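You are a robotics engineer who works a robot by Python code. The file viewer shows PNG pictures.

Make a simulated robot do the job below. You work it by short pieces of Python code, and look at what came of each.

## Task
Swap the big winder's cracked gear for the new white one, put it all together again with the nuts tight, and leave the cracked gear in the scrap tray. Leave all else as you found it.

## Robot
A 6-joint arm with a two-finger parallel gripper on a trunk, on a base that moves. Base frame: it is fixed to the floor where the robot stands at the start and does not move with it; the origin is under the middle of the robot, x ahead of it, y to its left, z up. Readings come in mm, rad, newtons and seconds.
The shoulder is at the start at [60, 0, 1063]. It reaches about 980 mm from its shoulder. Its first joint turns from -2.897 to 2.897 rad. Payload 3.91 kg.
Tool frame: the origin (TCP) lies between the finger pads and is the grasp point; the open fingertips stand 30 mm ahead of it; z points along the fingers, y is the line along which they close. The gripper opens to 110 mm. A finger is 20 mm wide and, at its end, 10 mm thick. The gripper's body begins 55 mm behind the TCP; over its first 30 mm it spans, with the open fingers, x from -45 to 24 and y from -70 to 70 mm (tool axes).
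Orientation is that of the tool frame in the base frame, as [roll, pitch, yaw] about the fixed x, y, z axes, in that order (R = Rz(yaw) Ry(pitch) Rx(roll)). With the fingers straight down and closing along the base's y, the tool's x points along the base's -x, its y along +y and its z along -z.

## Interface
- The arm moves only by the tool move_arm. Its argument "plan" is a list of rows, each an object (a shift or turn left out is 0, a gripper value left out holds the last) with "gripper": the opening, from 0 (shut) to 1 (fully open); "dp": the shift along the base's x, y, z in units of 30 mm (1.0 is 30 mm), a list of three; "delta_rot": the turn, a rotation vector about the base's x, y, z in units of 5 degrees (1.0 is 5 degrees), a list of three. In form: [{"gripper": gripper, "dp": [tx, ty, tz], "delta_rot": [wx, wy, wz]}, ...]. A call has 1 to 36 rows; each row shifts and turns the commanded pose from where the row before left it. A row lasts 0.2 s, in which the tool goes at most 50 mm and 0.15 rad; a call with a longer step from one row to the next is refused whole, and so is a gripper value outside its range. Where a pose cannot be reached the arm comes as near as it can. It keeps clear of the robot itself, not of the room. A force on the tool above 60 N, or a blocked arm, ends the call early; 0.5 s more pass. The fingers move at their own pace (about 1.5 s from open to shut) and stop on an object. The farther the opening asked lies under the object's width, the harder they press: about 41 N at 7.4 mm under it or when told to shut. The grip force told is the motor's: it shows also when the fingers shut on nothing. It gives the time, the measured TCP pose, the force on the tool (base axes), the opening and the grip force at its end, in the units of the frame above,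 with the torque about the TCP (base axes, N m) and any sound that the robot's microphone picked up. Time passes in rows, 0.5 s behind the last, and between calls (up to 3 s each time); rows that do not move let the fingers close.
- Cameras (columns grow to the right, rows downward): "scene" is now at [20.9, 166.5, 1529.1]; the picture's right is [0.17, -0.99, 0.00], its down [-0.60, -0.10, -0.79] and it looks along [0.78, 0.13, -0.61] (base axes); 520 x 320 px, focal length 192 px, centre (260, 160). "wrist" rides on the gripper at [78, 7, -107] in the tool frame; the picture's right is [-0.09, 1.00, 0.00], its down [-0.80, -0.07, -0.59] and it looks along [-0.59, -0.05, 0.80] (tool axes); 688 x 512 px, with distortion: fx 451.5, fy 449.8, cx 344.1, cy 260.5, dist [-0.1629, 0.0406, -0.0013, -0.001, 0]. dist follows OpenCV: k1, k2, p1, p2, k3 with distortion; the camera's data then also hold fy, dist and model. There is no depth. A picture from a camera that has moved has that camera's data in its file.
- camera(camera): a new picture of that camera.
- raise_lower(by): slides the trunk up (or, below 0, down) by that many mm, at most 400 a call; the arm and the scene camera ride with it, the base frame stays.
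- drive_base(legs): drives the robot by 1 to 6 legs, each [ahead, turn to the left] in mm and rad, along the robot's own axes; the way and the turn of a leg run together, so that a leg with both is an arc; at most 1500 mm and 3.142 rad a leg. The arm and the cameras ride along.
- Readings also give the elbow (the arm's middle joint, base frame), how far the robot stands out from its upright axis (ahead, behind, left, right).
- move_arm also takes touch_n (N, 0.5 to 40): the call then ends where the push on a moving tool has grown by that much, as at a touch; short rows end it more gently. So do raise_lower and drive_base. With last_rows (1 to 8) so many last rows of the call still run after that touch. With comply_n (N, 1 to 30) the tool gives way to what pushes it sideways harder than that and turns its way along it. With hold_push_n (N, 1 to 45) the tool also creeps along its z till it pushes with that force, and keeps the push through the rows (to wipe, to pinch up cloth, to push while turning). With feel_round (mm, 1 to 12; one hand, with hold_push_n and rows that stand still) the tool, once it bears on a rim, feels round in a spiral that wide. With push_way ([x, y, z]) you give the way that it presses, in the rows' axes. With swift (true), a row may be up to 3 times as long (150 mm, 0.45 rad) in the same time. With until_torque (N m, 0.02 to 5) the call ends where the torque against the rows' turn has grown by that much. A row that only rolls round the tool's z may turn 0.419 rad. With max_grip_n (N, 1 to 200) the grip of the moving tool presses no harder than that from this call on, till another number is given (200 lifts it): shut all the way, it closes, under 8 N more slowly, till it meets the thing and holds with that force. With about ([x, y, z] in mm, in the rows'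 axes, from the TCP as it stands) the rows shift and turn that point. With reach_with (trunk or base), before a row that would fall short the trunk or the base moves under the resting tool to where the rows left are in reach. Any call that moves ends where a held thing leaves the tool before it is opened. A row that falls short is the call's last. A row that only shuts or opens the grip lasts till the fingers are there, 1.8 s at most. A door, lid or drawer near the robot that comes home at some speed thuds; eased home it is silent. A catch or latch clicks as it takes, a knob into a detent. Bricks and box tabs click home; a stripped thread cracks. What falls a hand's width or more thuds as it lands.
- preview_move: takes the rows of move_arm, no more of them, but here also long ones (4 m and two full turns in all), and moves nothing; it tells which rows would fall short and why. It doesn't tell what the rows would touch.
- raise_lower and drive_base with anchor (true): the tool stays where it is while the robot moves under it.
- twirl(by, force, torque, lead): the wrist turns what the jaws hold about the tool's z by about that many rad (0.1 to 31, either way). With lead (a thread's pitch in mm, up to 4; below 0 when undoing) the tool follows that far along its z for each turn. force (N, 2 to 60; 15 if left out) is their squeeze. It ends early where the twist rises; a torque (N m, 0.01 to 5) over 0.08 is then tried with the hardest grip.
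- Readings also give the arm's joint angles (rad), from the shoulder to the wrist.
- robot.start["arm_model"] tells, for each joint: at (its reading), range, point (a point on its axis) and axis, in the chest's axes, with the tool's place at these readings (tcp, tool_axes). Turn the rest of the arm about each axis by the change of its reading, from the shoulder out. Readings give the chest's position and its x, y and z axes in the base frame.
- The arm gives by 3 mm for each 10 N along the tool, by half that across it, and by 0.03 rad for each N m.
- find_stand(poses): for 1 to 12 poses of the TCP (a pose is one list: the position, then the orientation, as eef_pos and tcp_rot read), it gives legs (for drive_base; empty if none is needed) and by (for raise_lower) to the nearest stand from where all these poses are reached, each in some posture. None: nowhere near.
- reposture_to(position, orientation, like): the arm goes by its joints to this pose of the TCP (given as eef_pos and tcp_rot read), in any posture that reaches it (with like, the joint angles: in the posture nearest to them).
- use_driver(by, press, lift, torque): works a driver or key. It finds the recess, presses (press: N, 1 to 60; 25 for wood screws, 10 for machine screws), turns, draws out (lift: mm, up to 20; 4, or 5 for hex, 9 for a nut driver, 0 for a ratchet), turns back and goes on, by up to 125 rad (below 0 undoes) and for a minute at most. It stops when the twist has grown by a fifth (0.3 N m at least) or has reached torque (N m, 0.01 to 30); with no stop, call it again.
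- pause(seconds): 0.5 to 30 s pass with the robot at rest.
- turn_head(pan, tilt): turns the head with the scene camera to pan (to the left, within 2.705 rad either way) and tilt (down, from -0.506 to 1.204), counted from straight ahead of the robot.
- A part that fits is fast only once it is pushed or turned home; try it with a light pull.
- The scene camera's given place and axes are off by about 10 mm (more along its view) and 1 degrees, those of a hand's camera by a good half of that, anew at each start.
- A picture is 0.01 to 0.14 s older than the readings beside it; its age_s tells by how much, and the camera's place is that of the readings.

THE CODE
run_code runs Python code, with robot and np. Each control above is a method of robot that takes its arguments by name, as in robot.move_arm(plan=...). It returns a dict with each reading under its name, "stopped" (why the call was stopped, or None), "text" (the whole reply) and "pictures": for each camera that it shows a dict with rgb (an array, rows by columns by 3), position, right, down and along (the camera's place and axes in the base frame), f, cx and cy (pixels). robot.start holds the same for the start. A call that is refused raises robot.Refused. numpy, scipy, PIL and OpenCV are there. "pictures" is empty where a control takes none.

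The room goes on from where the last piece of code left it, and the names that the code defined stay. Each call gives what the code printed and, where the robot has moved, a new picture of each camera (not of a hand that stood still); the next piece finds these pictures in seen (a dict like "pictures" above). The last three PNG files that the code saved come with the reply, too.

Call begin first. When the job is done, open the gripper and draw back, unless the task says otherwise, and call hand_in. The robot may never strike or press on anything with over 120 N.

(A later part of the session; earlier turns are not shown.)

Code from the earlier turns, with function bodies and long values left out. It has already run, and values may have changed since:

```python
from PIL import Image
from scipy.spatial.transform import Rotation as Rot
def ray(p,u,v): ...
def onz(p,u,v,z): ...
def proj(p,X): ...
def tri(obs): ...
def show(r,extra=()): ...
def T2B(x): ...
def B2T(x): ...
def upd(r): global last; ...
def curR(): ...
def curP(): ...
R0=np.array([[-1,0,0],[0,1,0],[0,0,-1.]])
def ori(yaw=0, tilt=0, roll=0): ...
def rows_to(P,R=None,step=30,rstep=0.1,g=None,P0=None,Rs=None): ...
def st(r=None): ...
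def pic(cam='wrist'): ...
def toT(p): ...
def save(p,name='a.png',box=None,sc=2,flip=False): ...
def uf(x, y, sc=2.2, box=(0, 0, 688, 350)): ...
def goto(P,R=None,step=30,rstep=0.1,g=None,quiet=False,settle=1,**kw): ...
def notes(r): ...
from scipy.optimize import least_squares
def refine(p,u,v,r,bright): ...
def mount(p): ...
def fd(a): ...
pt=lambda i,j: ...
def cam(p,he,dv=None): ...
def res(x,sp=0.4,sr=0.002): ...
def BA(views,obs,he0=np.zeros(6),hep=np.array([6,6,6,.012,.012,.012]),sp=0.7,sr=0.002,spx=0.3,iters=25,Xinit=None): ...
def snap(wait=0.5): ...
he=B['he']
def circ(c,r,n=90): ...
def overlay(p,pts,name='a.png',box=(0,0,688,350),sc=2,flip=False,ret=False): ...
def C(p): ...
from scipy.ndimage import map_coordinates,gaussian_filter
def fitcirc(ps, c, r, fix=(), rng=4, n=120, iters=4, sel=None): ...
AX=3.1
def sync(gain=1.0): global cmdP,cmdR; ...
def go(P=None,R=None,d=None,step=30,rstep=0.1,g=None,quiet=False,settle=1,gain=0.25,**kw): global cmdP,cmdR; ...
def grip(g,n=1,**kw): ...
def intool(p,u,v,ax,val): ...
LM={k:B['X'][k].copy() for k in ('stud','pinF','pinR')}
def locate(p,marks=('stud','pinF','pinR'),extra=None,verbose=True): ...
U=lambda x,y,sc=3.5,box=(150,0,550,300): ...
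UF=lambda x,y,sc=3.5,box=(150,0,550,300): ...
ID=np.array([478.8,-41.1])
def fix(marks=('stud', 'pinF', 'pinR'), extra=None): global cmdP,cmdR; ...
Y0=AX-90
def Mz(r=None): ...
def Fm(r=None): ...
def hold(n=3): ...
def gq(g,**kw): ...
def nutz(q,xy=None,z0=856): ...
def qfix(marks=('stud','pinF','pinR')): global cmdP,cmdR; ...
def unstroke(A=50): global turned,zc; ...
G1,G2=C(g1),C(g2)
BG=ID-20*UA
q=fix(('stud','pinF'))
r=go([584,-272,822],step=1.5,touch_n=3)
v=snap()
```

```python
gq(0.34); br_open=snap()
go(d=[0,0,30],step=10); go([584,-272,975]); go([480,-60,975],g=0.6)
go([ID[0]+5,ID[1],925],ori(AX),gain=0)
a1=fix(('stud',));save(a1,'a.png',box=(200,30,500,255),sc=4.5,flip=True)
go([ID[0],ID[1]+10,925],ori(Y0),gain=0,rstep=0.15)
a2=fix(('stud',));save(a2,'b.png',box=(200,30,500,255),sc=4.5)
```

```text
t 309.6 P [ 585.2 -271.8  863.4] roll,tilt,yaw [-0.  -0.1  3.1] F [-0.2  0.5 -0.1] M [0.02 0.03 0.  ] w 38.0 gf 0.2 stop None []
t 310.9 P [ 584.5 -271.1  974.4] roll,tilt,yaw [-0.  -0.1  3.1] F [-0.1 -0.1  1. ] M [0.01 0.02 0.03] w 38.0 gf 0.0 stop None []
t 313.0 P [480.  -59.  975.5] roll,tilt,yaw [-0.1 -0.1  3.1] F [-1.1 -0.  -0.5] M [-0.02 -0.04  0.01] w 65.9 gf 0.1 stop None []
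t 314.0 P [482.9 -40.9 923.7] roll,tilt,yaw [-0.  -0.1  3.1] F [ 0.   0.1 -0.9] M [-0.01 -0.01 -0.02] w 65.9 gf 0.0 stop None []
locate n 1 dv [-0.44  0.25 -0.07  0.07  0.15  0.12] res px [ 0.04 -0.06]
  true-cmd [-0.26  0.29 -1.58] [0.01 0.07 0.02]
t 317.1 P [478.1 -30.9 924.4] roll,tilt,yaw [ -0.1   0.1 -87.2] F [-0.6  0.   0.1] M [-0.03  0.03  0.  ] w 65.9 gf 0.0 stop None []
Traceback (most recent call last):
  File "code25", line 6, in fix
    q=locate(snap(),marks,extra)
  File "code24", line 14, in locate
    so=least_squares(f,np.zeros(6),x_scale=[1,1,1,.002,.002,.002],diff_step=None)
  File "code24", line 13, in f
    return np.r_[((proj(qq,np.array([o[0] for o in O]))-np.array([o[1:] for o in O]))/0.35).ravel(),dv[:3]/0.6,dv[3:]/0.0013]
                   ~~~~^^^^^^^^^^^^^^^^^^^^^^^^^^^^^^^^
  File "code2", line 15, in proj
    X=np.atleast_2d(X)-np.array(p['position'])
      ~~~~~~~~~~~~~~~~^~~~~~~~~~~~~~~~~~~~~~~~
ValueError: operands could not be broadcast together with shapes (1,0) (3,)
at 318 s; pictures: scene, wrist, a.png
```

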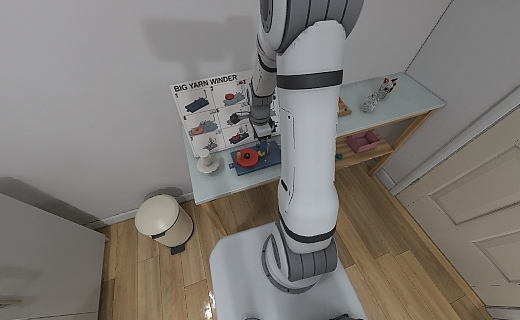

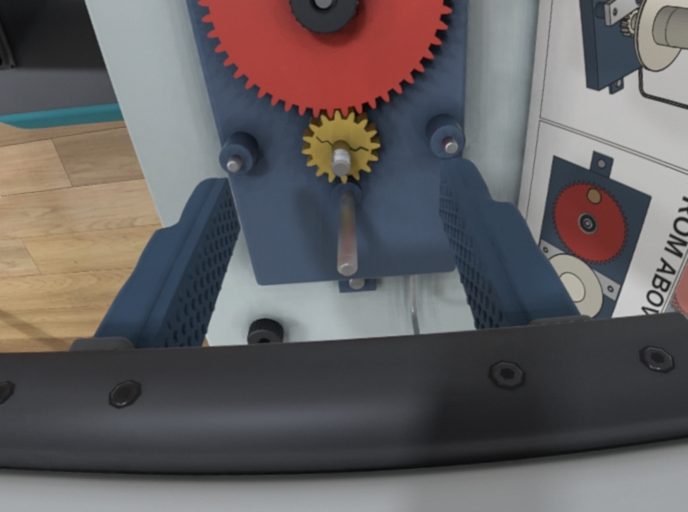

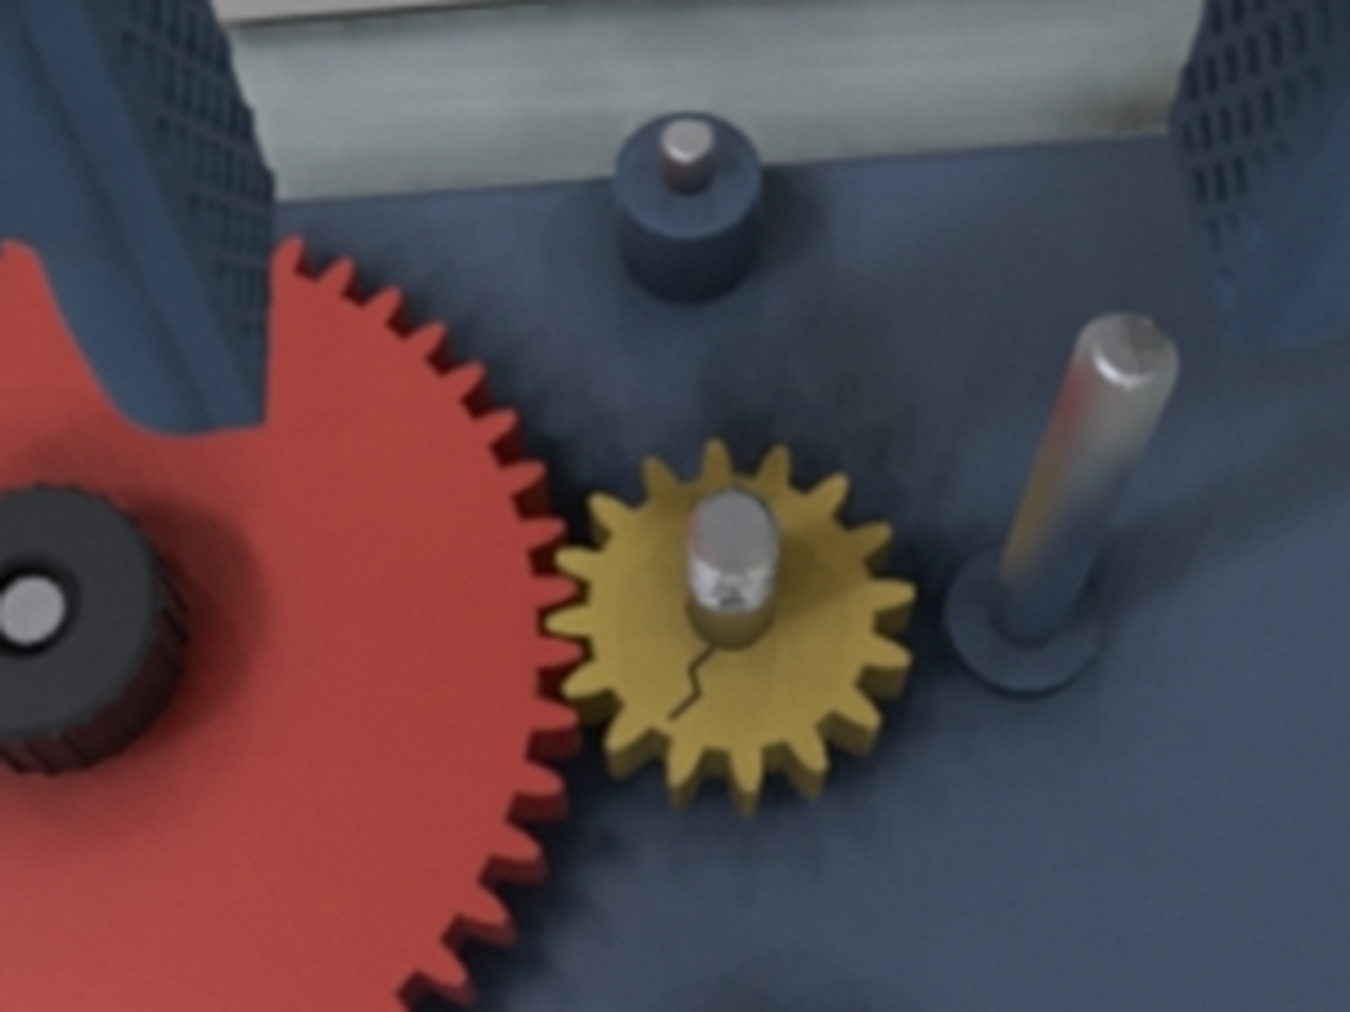

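```python
def refine_b(p,u,v,r):
    return refine(p,u,v,r,True)
def locate(p,marks=('stud','pinF','pinR'),extra=None,verbose=True):
    q=C(p);O=[]
    for k in marks:
        X=LM[k.rstrip('b')]
        u,v=proj(q,X)[0];dist=np.linalg.norm(X-q['position']);s_=451/dist
        if not(10<u<678 and 10<v<330): continue
        r_=int(round(s_*(4.3 if k in('stud','idl') else 3.5 if k.endswith('b') else 5.3)))
        u2,v2=refine(p,u,v,r_,k in('stud','idl') or k.endswith('b'));O.append((X,u2,v2))
    if extra: O+=extra
    dv=np.zeros(6)
    if O:
        def f(dv):
            qq=cam(p,he,dv)
            return np.r_[((proj(qq,np.array([o[0] for o in O]))-np.array([o[1:] for o in O]))/0.35).ravel(),dv[:3]/0.6,dv[3:]/0.0013]
        so=least_squares(f,np.zeros(6),x_scale=[1,1,1,.002,.002,.002]);dv=so.x
        bad=abs(so.fun[:-6]).max()*0.35>1.5 or abs(dv[:3]).max()>2.5
        if verbose or bad: print('locate n',len(O),'dv',(so.x*[1,1,1,1000,1000,1000]).round(2),'res px',(so.fun[:-6]*0.35).round(2),'REJECTED' if bad else '')
        if bad: dv=np.zeros(6)
    q=cam(p,he,dv);q['Pt']=p['P']+dv[:3];q['Rt']=Rot.from_rotvec(dv[3:]).as_matrix()@p['R'];return q
def sample(p,X):
    uv=proj(p,X.reshape(-1,3));im=p['rgb'].astype(float)
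    return np.stack([map_coordinates(im[...,c],[uv[:,1],uv[:,0]],order=1,mode='nearest') for c in range(3)],-1).reshape(*X.shape[:-1],3)
def topview(p,c,half=30,res=0.06):
    s=np.arange(-half,half,res);A,L=np.meshgrid(-s,-s,indexing='ij')
    return sample(p,np.stack([c[0]+A,c[1]+L,np.full_like(A,c[2])],-1)).clip(0,255).astype(np.uint8)
def phase(p,c,r,N,fn,arc=None):
    t=np.radians(np.arange(0,360,0.25)) if arc is None else np.radians(np.arange(arc[0],arc[1],0.1))
    v=fn(sample(p,np.c_[c[0]+r*np.cos(t),c[1]+r*np.sin(t),np.full(len(t),c[2])]))
    z=((v-v.mean())*np.exp(1j*N*t)).mean();return round(float(np.degrees(np.angle(z))/N),2),round(float(abs(z)),1)
a2=locate(snap(),('pinFb','pinRb'))
a1=locate(a1,('stud','pinFb','pinRb'))
UF2=lambda x,y:uf(x,y,4.5,(200,30,500,255))
for z in (831,832,833,834,835,836):
    print(z,[phase(p,[*ID,z],16,16,lambda v:v[:,0]) for p in (a1,a2)],[phase(p,[*LM['stud'][:2],z],48,48,lambda v:v[:,0],arc=(-132,-42)) for p in (a1,a2)])
Image.fromarray(np.hstack([topview(a1,[*ID,834],half=25,res=0.07),topview(a2,[*ID,834],half=25,res=0.07)])).save('a.png')
for z in (811,812,813,814,815,816):
    c1=onz(G2,*uf(705,391,2),z);print(z,c1,onz(G1,*uf(773,221,2),z),phase(G2,c1,16,16,lambda v:v[:,0]))
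```

```text
locate n 2 dv [ 1.09 -1.54  0.28 -0.59 -0.54 -0.07] res px [ 0.19  0.04 -0.01  0.16] 
locate n 2 dv [-0.56 -0.    0.72 -0.2  -0.14  0.6 ] res px [ 0.12 -0.39 -0.13  0.43] 
831 [(3.59, 16.4), (-8.81, 10.6)] [(0.85, 22.1), (0.39, 12.5)]
832 [(3.51, 20.4), (-9.14, 7.2)] [(0.5, 24.3), (0.26, 19.0)]
833 [(3.42, 23.1), (9.95, 2.0)] [(0.14, 26.1), (0.19, 24.7)]
834 [(3.34, 24.2), (4.15, 7.0)] [(-0.22, 27.3), (0.17, 28.0)]
835 [(3.25, 23.9), (3.7, 13.2)] [(-0.57, 27.7), (0.2, 29.0)]
836 [(3.16, 22.2), (3.59, 17.7)] [(-0.92, 27.4), (0.24, 28.9)]
811 [ 699.442 -302.099  811.   ] [ 700.6  -302.98  811.  ] (-1.48, 22.3)
812 [ 699.018 -302.065  812.   ] [ 699.935 -302.843  812.   ] (-1.49, 22.0)
813 [ 698.594 -302.03   813.   ] [ 699.27  -302.705  813.   ] (-1.49, 21.7)
814 [ 698.17  -301.996  814.   ] [ 698.605 -302.568  814.   ] (-1.49, 21.3)
815 [ 697.746 -301.961  815.   ] [ 697.94 -302.43  815.  ] (-1.49, 20.9)
816 [ 697.322 -301.927  816.   ] [ 697.275 -302.293  816.   ] (-1.49, 20.5)
at 318 s; pictures: scene, wrist, a.png
```

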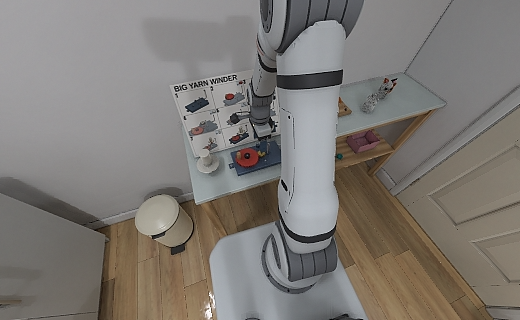

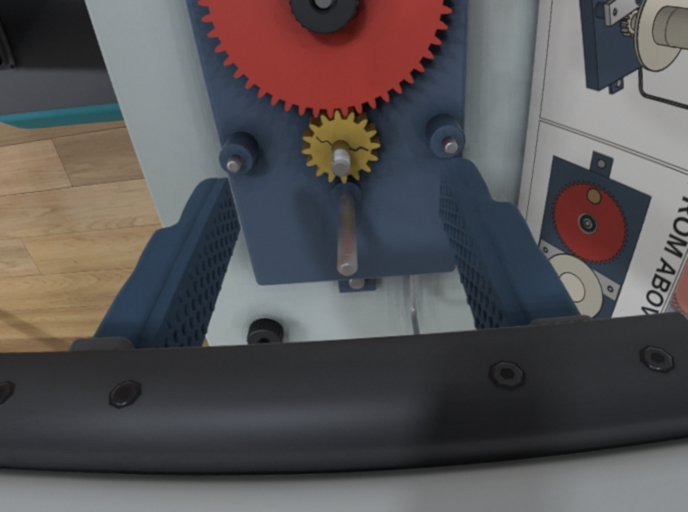

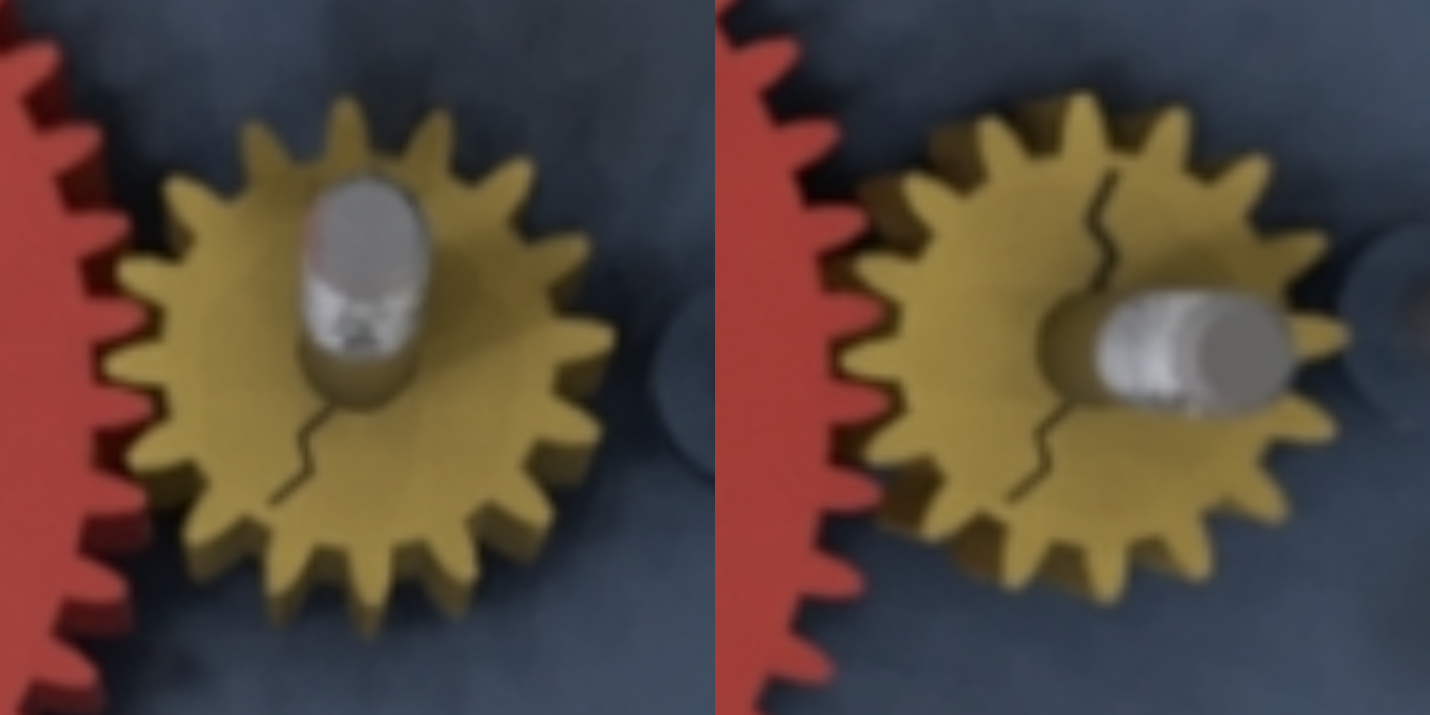

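```python
YG=3.3+11.25-90
go([*ID,900],ori(YG),g=0.41,gain=0.3)
q=fix(('stud','pinFb','pinRb'))
r=go([*ID,875],ori(YG),gain=0,step=8,touch_n=4)
q=fix(('stud','pinFb','pinRb'));save(q,'a.png',box=(150,50,550,340),sc=3)
r=go([*ID,856.5],ori(YG),gain=0,step=3,touch_n=3)
q=fix(('stud','pinFb','pinRb'));save(q,'b.png',box=(150,50,550,340),sc=3);print(q['Pt'])
```

```text
t 319.1 P [477.1 -41.4 900.8] roll,tilt,yaw [ -0.2  -0.  -75.4] F [0.2 0.5 0.1] M [-0.01  0.02  0.01] w 44.9 gf 0.0 stop None []
locate n 2 dv [ 1.   -1.04 -0.52 -0.26 -0.53 -0.53] res px [ 0.29 -0.1  -0.19  0.2 ] 
  true-cmd [ 0.39 -1.42  0.31] [-0.09  0.16 -0.09]
t 321.1 P [478.1 -40.  875. ] roll,tilt,yaw [ -0.2  -0.  -75.5] F [ 0.8  0.3 -0.3] M [-0.03 -0.01  0.02] w 44.9 gf 0.1 stop None []
locate n 2 dv [-0.51 -2.43 -3.82 -0.52  3.62  6.18] res px [ 0.55  1.78 -0.62 -1.87] REJECTED
  true-cmd [-0.82  1.32 -0.38] [-0.04  0.23 -0.04]
t 323.3 P [478.4 -40.1 857.4] roll,tilt,yaw [  0.2  -0.1 -75.4] F [-0.6  0.1 -0.1] M [ 0.04 -0.01  0.  ] w 44.9 gf 0.0 stop None []
locate n 2 dv [-1.29 -4.41 -7.09 -0.57  5.6   8.18] res px [ 0.78  2.15 -0.98 -2.33] REJECTED
  true-cmd [-0.69  0.66  0.98] [-0.02 -0.21  0.07]
[478.106 -40.436 857.478]
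at 324 s; pictures: scene, wrist, a.png, b.png
```

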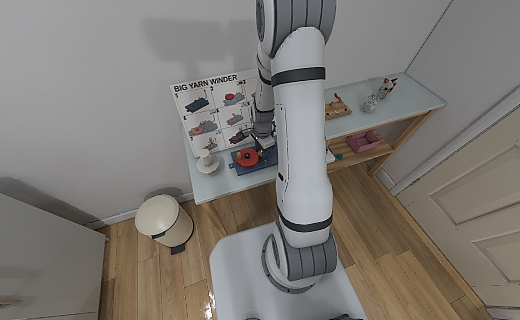

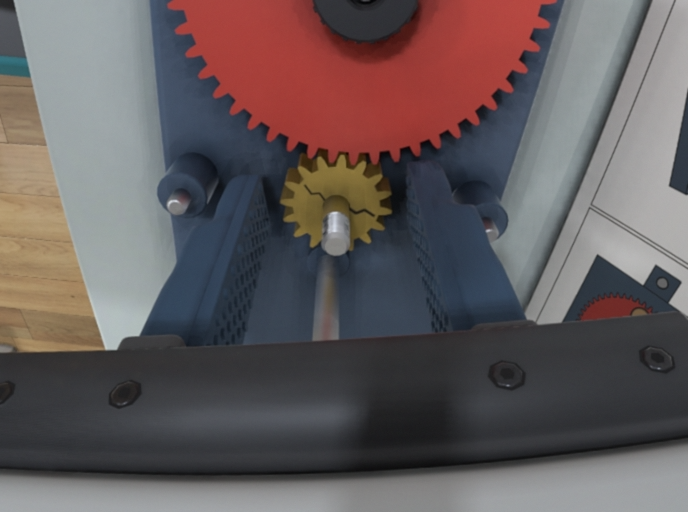

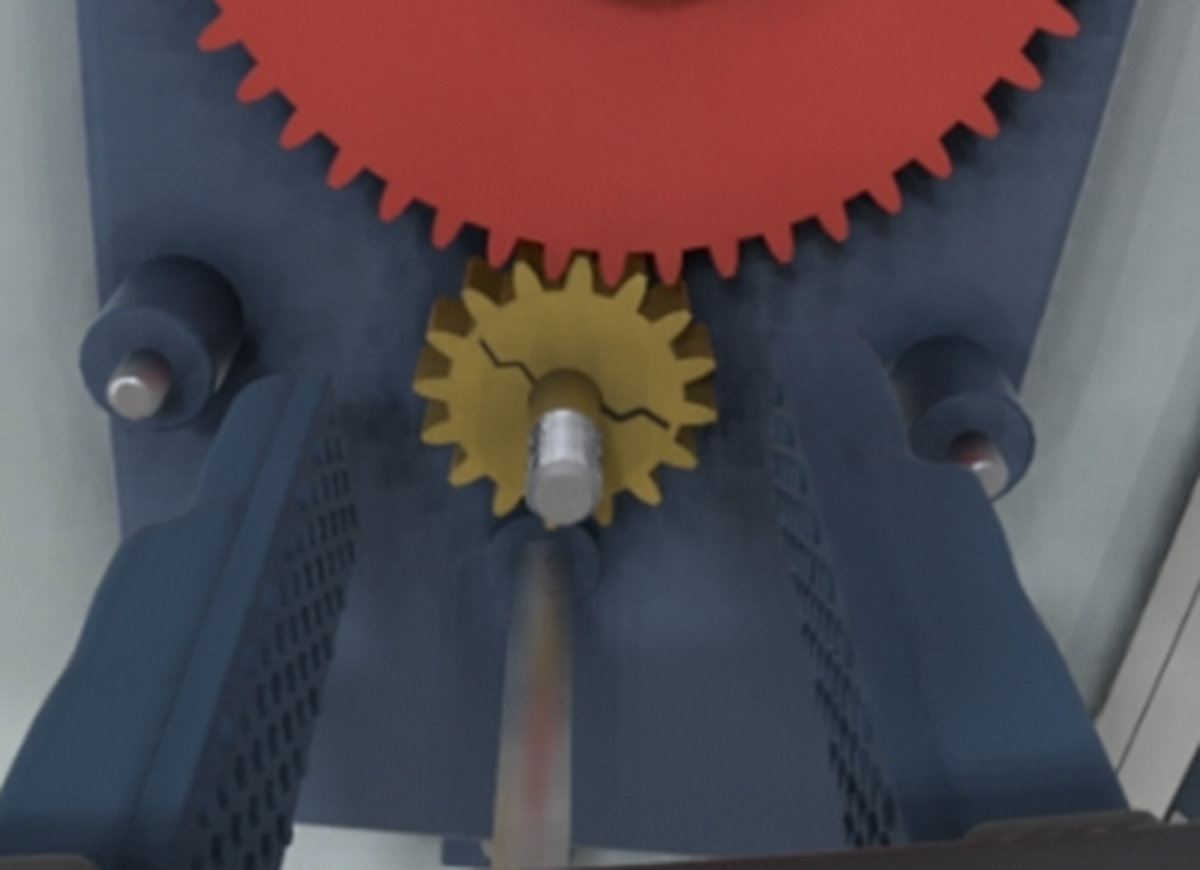

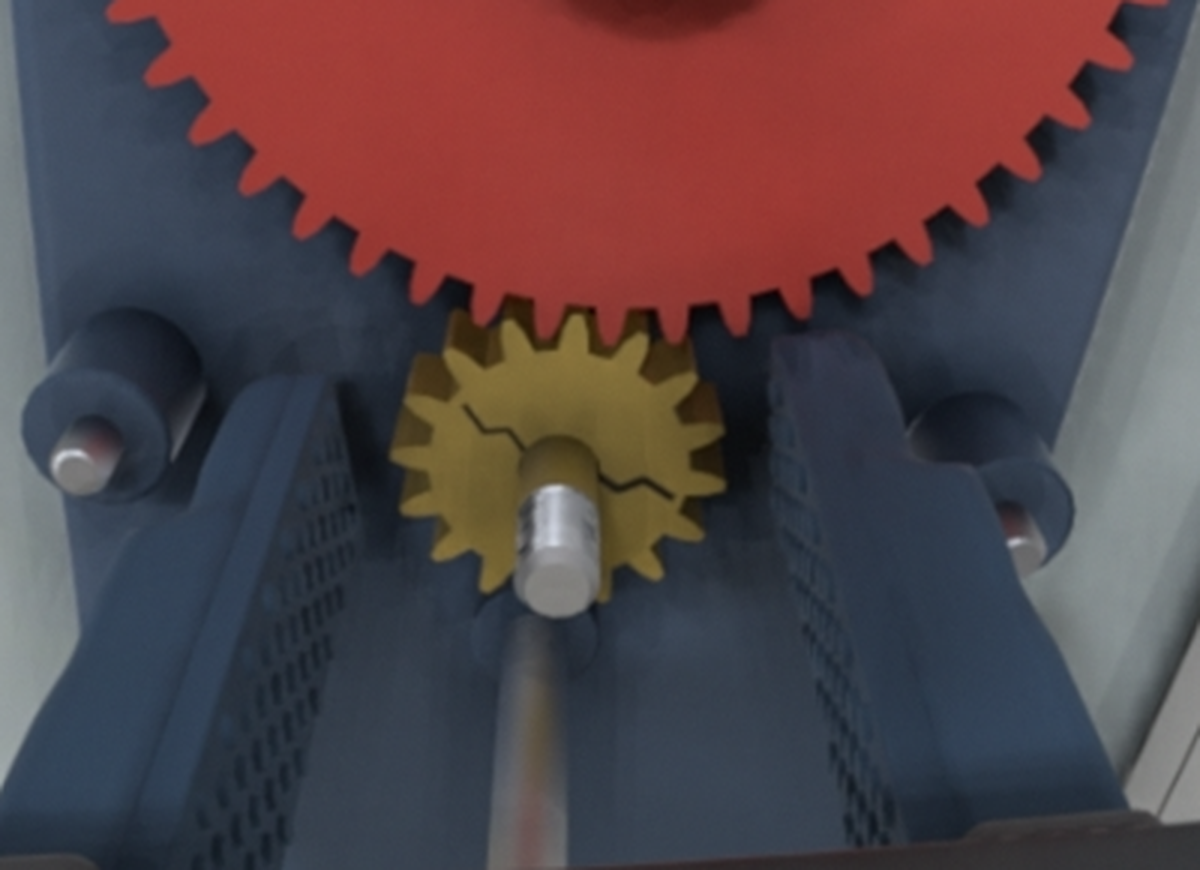

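```python
pm=dict(q,P=np.zeros(3),R=np.eye(3));pm=C(pm)   # camera in tool frame
def tp(u,v,zt): return onz(pm,u,v,zt)             # pixel -> tool frame point at tool z
print('stud in tool',tp(*U(556,587,3,(150,50,0,0)),q['Pt'][2]-856.1))
grip(0,n=2,max_grip_n=30)
og0=snap();save(og0,'a.png',box=(150,50,550,340),sc=3)
refs=[og0]
for dz in (6,8,10,10):
    r=go(d=[0,0,dz],step=1.5,touch_n=5,gain=0.2)
    refs.append(snap())
    if r['stopped']: break
save(refs[-2],'b.png',box=(150,50,550,340),sc=3);save(refs[-1],'c.png',box=(150,50,550,340),sc=3)
```

```text
stud in tool [-1.164  0.045  1.378]
t 325.5 P [478.5 -40.  857.3] roll,tilt,yaw [  0.2  -0.1 -75.4] F [0.1 1.3 0.2] M [-0.01  0.   -0.01] w 33.7 gf 24.7 stop None []
   >> mean force: [0.21, 0.17, 0.44]
t 327.2 P [478.1 -40.8 862.9] roll,tilt,yaw [  0.2  -0.1 -75.4] F [-0.1  0.  -0.1] M [ 0.03 -0.01 -0.02] w 33.7 gf 24.8 stop None []
t 329.1 P [479.4 -40.3 869.7] roll,tilt,yaw [  0.2  -0.1 -75.4] F [0.2 0.  0. ] M [-0.02 -0.01  0.02] w 33.7 gf 24.1 stop None []
t 331.5 P [477.8 -41.2 880.2] roll,tilt,yaw [  0.2  -0.2 -75.4] F [ 0.1  0.1 -0.3] M [0.01 0.03 0.  ] w 33.7 gf 24.8 stop None []
t 333.7 P [479.6 -40.  890.7] roll,tilt,yaw [  0.2  -0.1 -75.4] F [ 0.3 -0.5 -0.6] M [ 0.03  0.03 -0.02] w 33.7 gf 24.9 stop None []
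at 334 s; pictures: scene, wrist, a.png, b.png, c.png
```

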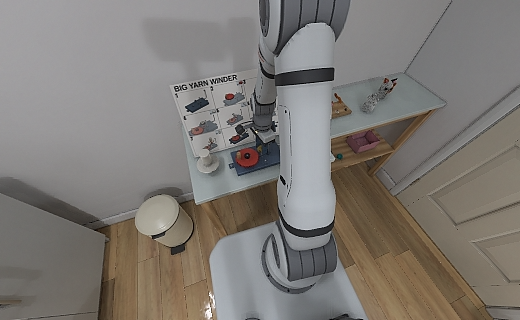

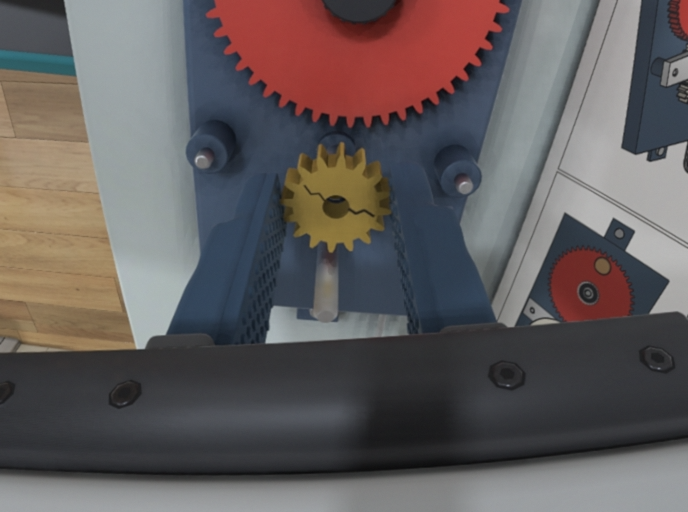

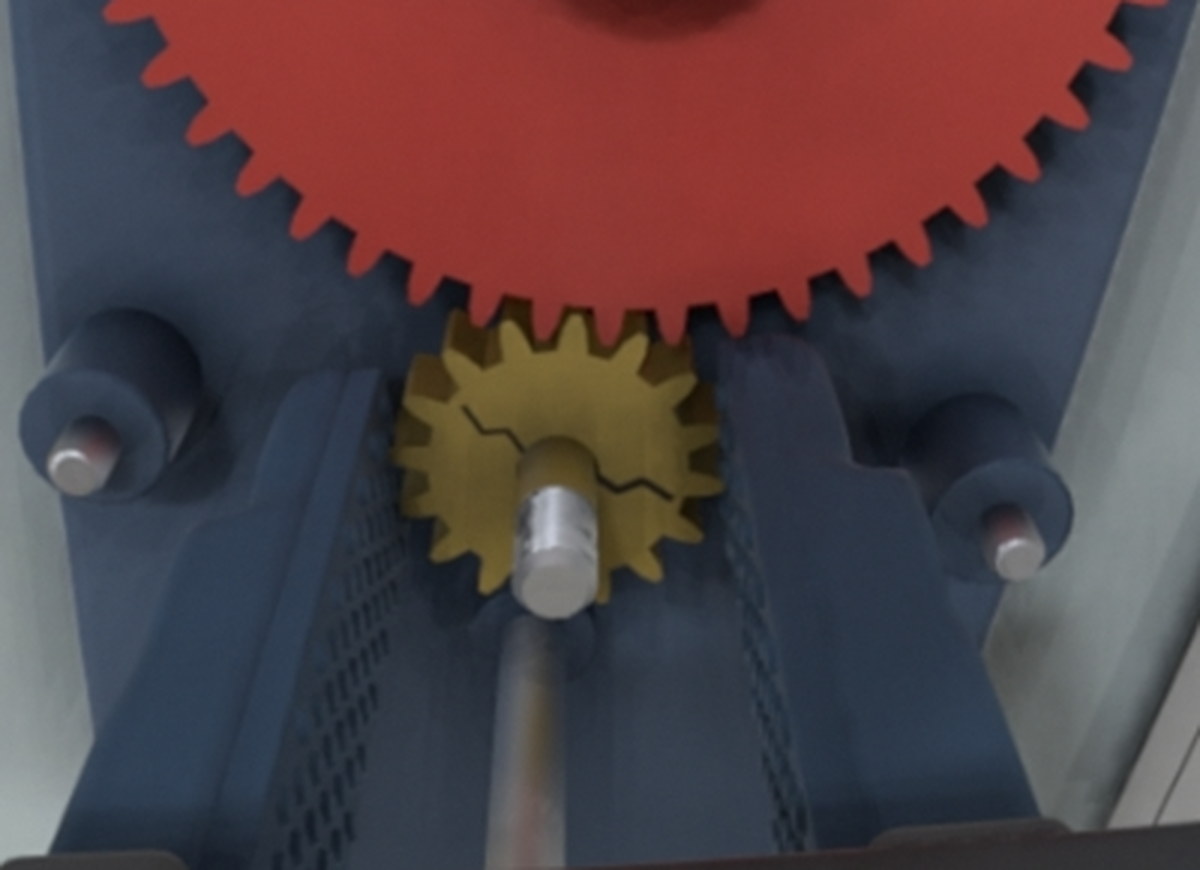

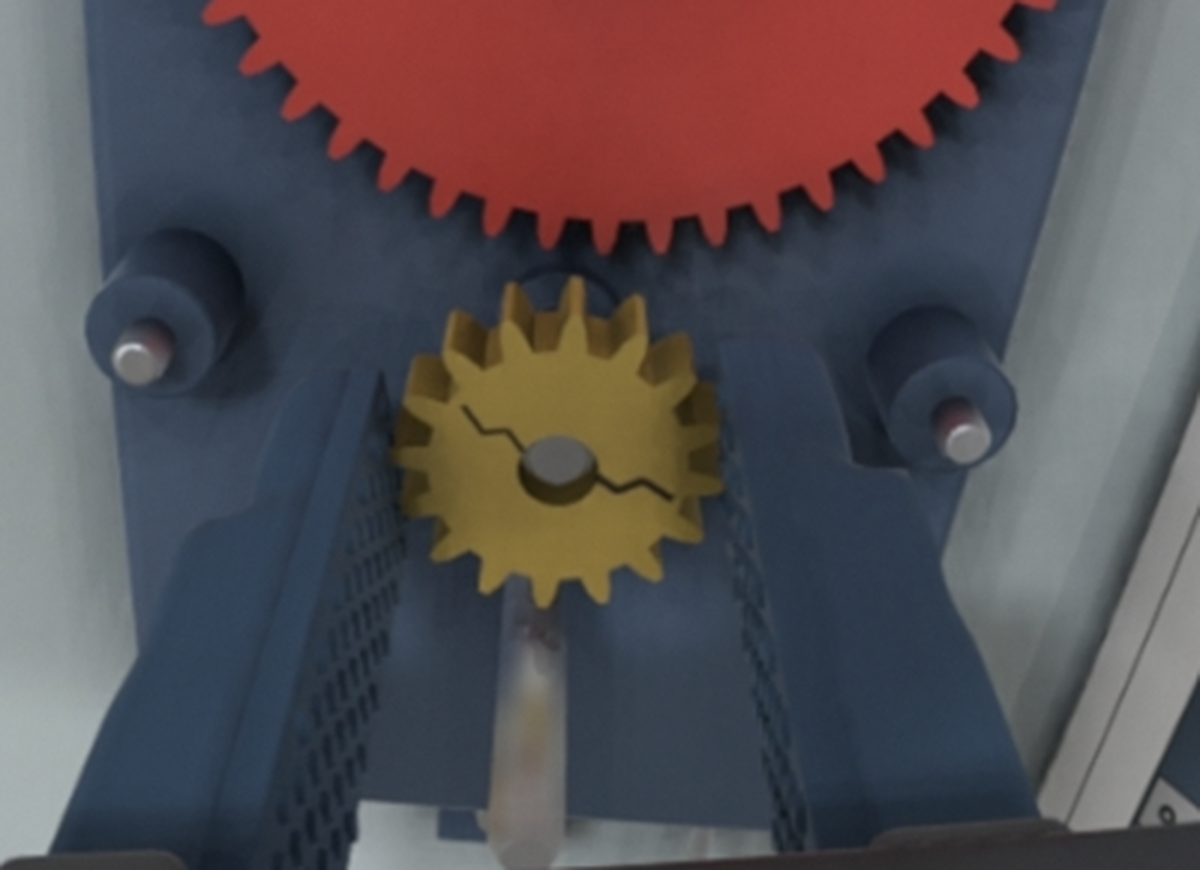

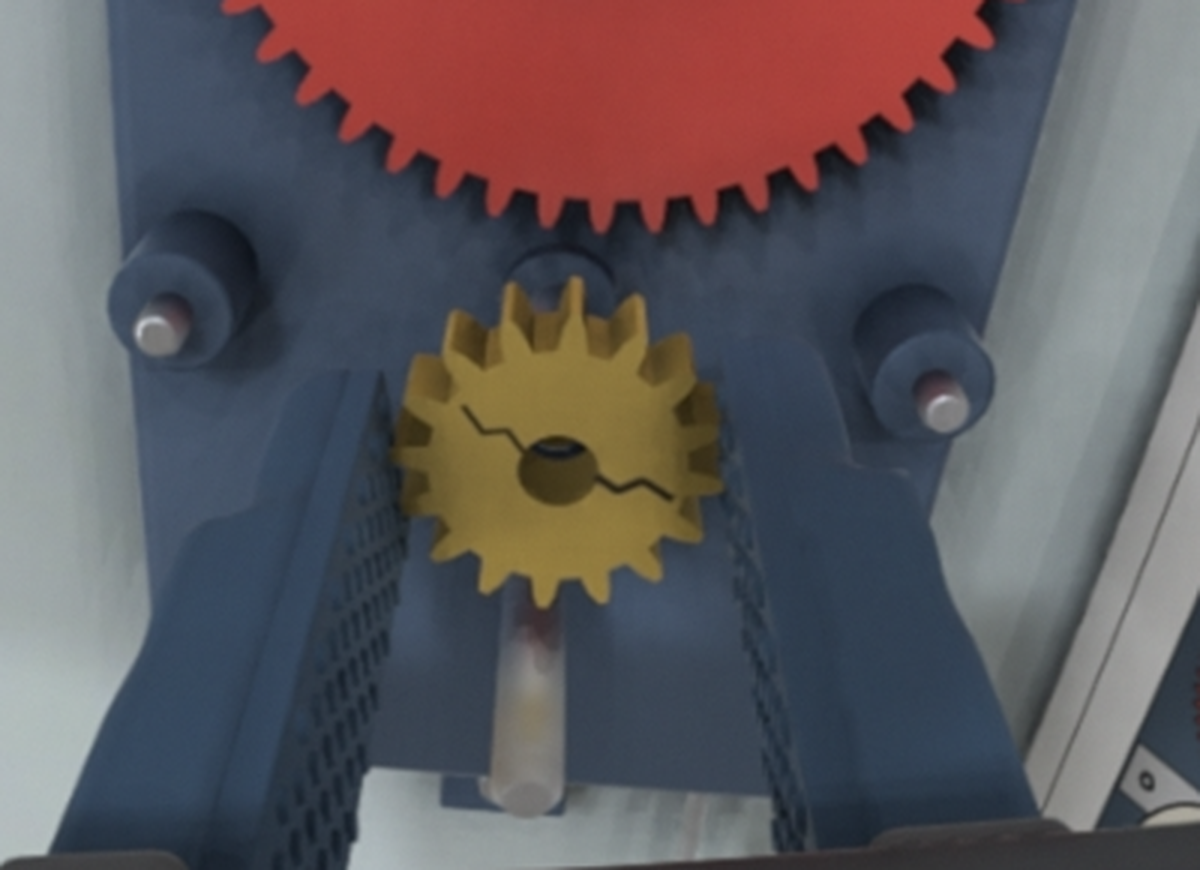

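```python
go([*ID,975])
go([465,-286,975],ori(AX))
go([465,-286,870],step=15)
v=snap();save(v,'a.png',box=(0,0,688,350),flip=True)
r=go([465,-286,828],step=2,touch_n=3)
v=snap();print(v['P'],Fm())
```

```text
t 335.3 P [480.6 -40.2 975.4] roll,tilt,yaw [  0.2  -0.1 -75.4] F [-0.9  0.2  0.4] M [ 0.01 -0.    0.01] w 33.7 gf 24.9 stop None []
t 338.6 P [ 465.2 -286.9  974. ] roll,tilt,yaw [-0.  -0.1  3.2] F [ 0.1 -1.  -0.6] M [0.01 0.01 0.02] w 33.7 gf 24.8 stop None []
t 340.6 P [ 465.6 -284.8  869.3] roll,tilt,yaw [ 0.  -0.2  3.1] F [ 0.5  0.1 -0.2] M [-0.01  0.   -0.02] w 33.7 gf 24.6 stop None []
t 345.2 P [ 465.1 -286.4  836.2] roll,tilt,yaw [ 0.  -0.1  3.1] F [ 1.2 -0.3  0.5] M [ 0.03 -0.02  0.02] w 33.7 gf 24.4 stop stopped in row 18: the force on the tool changed by as much as was asked; the commanded pose now lies on the row's line, as far along as the tool got []
   >> stopped in row 18: the force on the tool changed by as much as was asked; the commanded pose now lies on the row's line, as far along as the tool got
[ 465.38  -285.617  836.381] [ 0.106 -0.085  0.88 ]
at 346 s; pictures: scene, wrist, a.png
```

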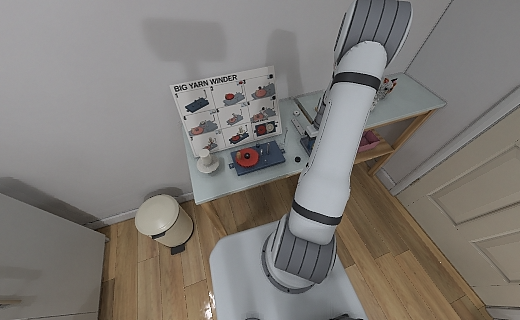

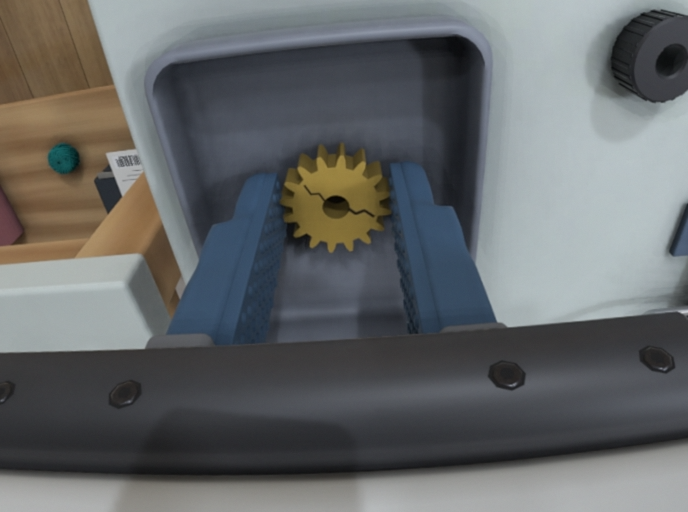

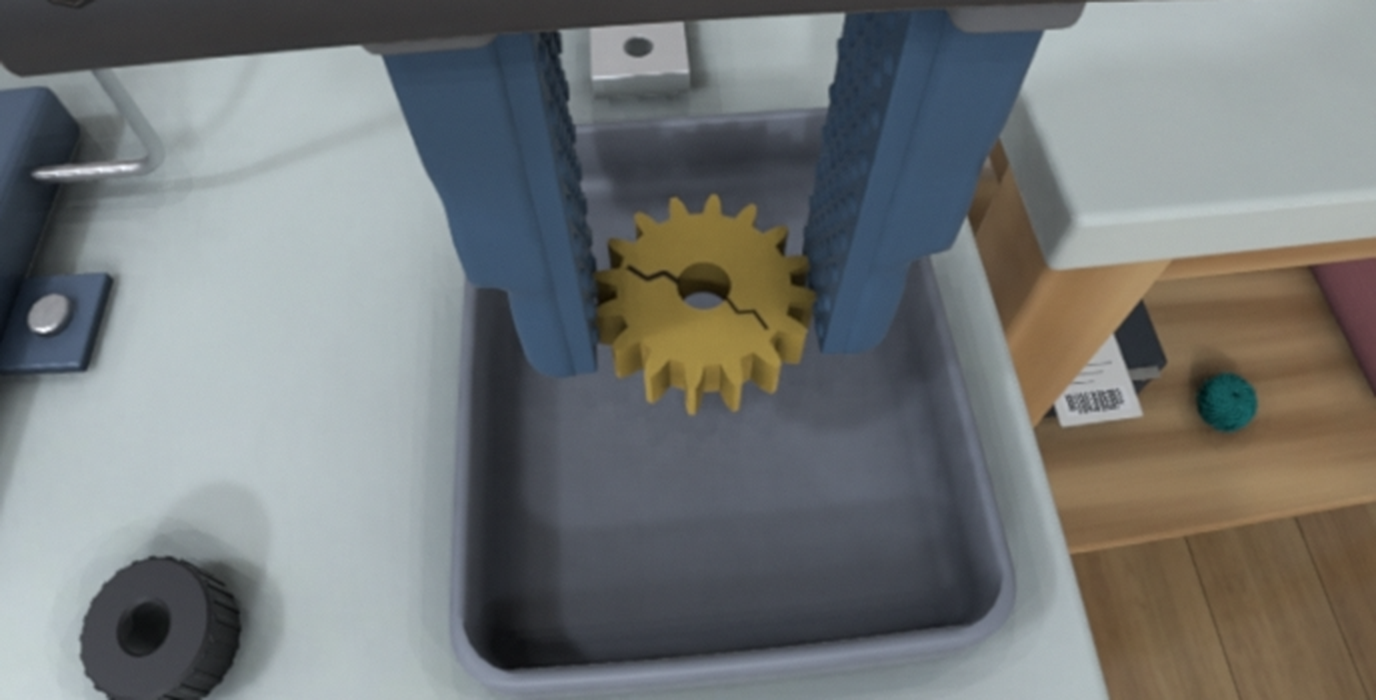

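```python
gq(0.41)
go(d=[0,0,40],step=10); vt=snap(); save(vt,'a.png',box=(0,0,688,350),flip=True)
go([470,-290,930]); go([698.5,-302,930],ori(9.75),g=0.45)
n1=snap()
go([698.5,-302,865],step=15)
n2=snap()
def gearfit(p,c0,z,fn=lambda v:v[...,0]):
    # fit centre and phase of a 16 tooth gear's top face by its bore and outline
    x,n_,e=fitcirc([p],[c0[0],c0[1],z],4.3,fix=(2,),rng=6,iters=5,n=60)
    return x,e,phase(p,x[:3],16,16,lambda v:v[:,0])
for p in (C(n1),C(n2),G2):
    for z in (812,813.3,815): print(z,gearfit(p,[698.5,-302],z))
save(n2,'b.png',box=(150,50,550,340),sc=3)
```

```text
t 347.7 P [ 464.6 -285.7  876.9] roll,tilt,yaw [ 0.  -0.1  3.1] F [-0.  -0.6 -0.3] M [-0.02 -0.    0.  ] w 44.6 gf 0.0 stop None []
t 349.1 P [ 470.5 -290.1  931. ] roll,tilt,yaw [ 0.  -0.1  3.1] F [ 0.7 -0.6  0.3] M [-0.01 -0.03  0.01] w 44.6 gf 0.0 stop None []
t 351.2 P [ 698.5 -302.8  930.8] roll,tilt,yaw [ 0.  -0.2  9.9] F [ 0.2  0.3 -0.7] M [ 0.01 -0.02 -0.03] w 49.5 gf 0.0 stop None []
t 353.2 P [ 698.4 -301.7  866.1] roll,tilt,yaw [ 0.  -0.2  9.9] F [-0.4 -0.5  0.4] M [-0.01 -0.01 -0.02] w 49.5 gf 0.2 stop None []
812 (array([ 699.225, -302.097,  812.   ,    4.037]), 0.08239119281011964, (-1.36, 28.1))
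813.3 (array([ 698.807, -302.118,  813.3  ,    4.016]), 0.08408299960710203, (-1.37, 27.8))
815 (array([ 698.264, -302.147,  815.   ,    3.981]), 0.08438207921807969, (-1.39, 27.2))
812 (array([ 699.057, -301.622,  812.   ,    4.111]), 0.08358872198702233, (-1.46, 20.4))
813.3 (array([ 698.463, -301.642,  813.3  ,    4.074]), 0.07975135170090074, (-1.46, 19.9))
815 (array([ 697.692, -301.687,  815.   ,    4.031]), 0.08470909840921485, (-1.45, 19.0))
812 (array([ 699.014, -302.19 ,  812.   ,    4.057]), 0.06549598456411532, (-1.49, 22.1))
813.3 (array([ 698.461, -302.147,  813.3  ,    4.033]), 0.06568559833751947, (-1.5, 21.6))
815 (array([ 697.741, -302.09 ,  815.   ,    4.001]), 0.06549627938818806, (-1.5, 20.9))
at 354 s; pictures: scene, wrist, a.png, b.png
```

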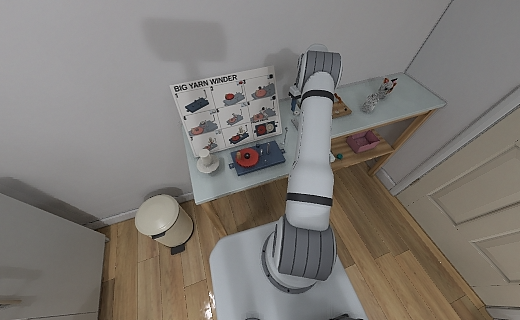

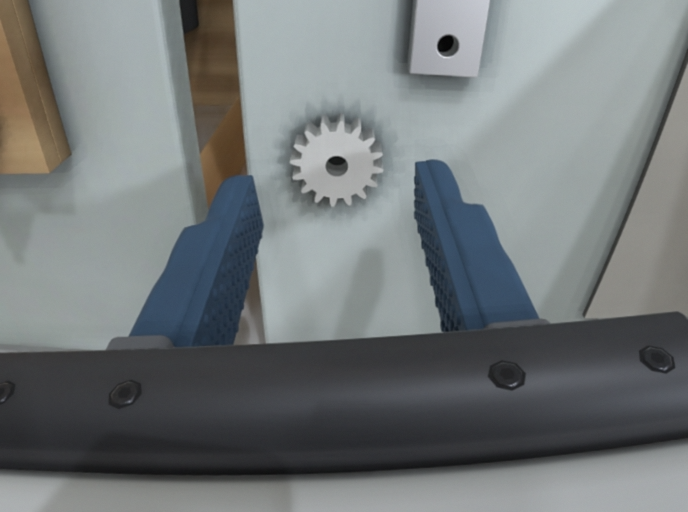

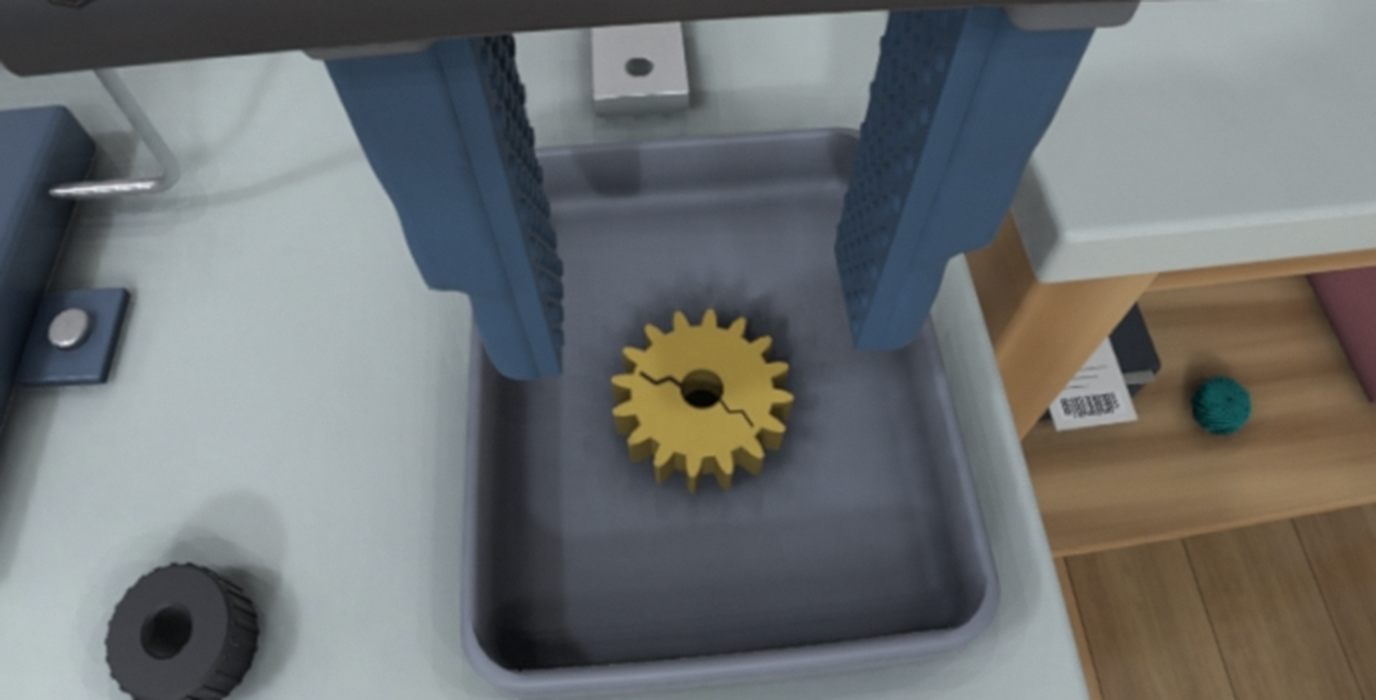

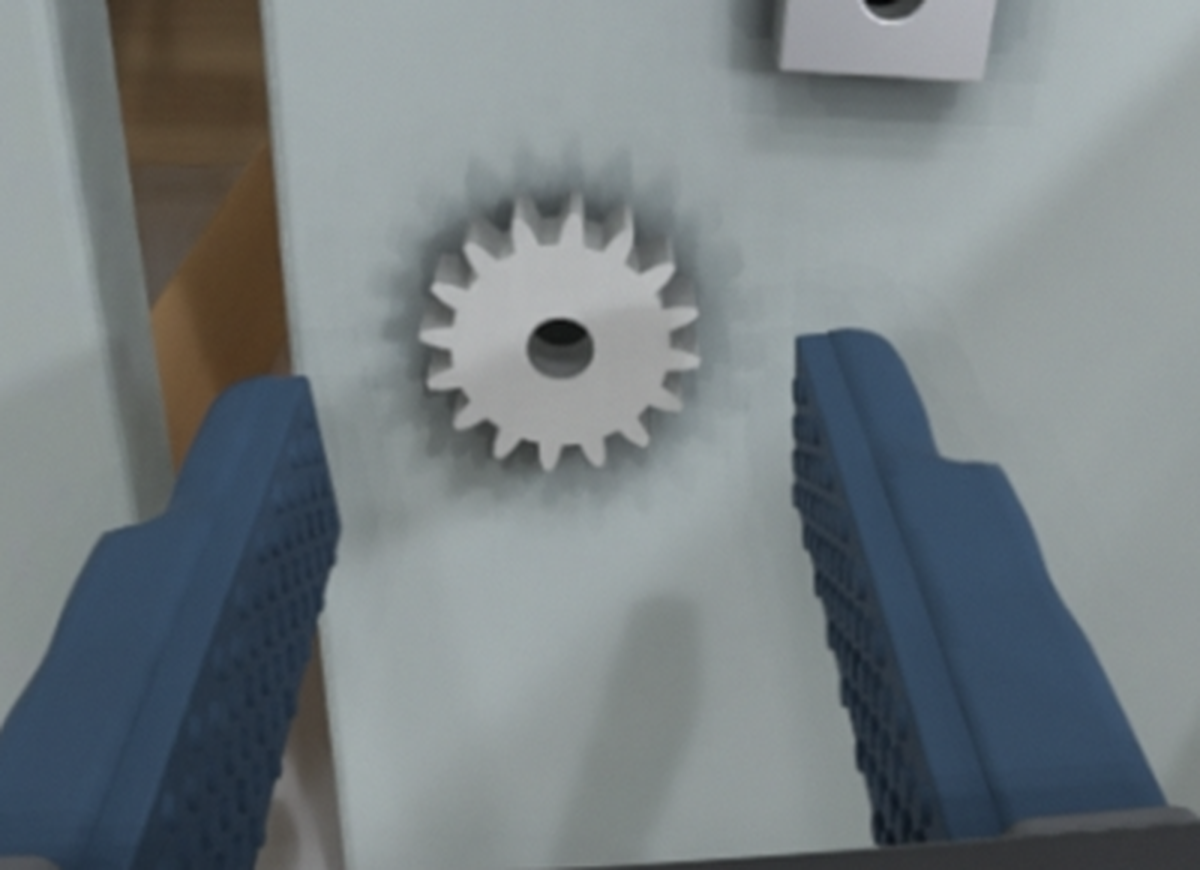

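```python
cmdP=n2['P'].copy()
r=go([698.5,-301.65,834.3],ori(9.8),step=4,touch_n=3,gain=0)
n3=snap();print(n3['P'],gearfit(C(n3),[698.5,-302],813.3))
grip(0,n=2,max_grip_n=30)
ng0=snap()
go(d=[0,0,25],step=5)
ng1=snap();save(ng1,'a.png',box=(150,50,550,340),sc=3)
def intoolpic(p): return C(dict(p,P=np.zeros(3),R=R0.copy()))   # upright frame with the TCP at the origin
for nm,p in (('old',refs[-1]),('new0',ng0),('new1',ng1)):
    t_=intoolpic(p)
    for z in (-20,-21,-22): print(nm,z,gearfit(t_,[0,0],z))
```

```text
t 355.7 P [ 699.  -302.9  832.8] roll,tilt,yaw [ 0.  -0.2  9.9] F [-0.3  0.3  0.7] M [ 0.03 -0.02 -0.01] w 49.5 gf 0.1 stop None []
[ 698.739 -302.267  833.521] (array([ 698.498, -302.371,  813.3  ,    4.079]), 0.08089423189791457, (-1.61, 16.4))
t 357.8 P [ 697.5 -302.7  834.6] roll,tilt,yaw [-0.  -0.2  9.9] F [ 0.9 -0.   0. ] M [-0.03 -0.01  0.03] w 33.8 gf 23.6 stop None []
   >> mean force: [0.02, 0.11, 0.21]
t 359.6 P [ 698.6 -301.8  859.9] roll,tilt,yaw [-0.  -0.2  9.9] F [-0.1  0.1  0.8] M [ 0.03 -0.01 -0.02] w 33.8 gf 24.9 stop None []
old -20 (array([ -0.42 ,   0.135, -20.   ,   4.124]), 0.10155039899818312, (-11.18, 13.9))
old -21 (array([  0.147,   0.067, -21.   ,   4.158]), 0.09944585903064429, (-11.16, 14.3))
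old -22 (array([  0.716,  -0.006, -22.   ,   4.193]), 0.09954414967212302, (-11.14, 14.6))
new0 -20 (array([ -0.856,   0.229, -20.   ,   4.074]), 0.09377737635304728, (10.73, 11.4))
new0 -21 (array([ -0.295,   0.155, -21.   ,   4.106]), 0.07745442111036335, (10.78, 11.6))
new0 -22 (array([  0.272,   0.086, -22.   ,   4.138]), 0.0774543569639089, (10.85, 11.7))
new1 -20 (array([ -0.897,   0.229, -20.   ,   4.088]), 0.09874422954388579, (10.04, 4.6))
new1 -21 (array([ -0.332,   0.161, -21.   ,   4.119]), 0.10006734693683934, (10.15, 4.9))
new1 -22 (array([  0.232,   0.089, -22.   ,   4.156]), 0.09874415223882005, (10.22, 5.2))
at 360 s; pictures: scene, wrist, a.png
```

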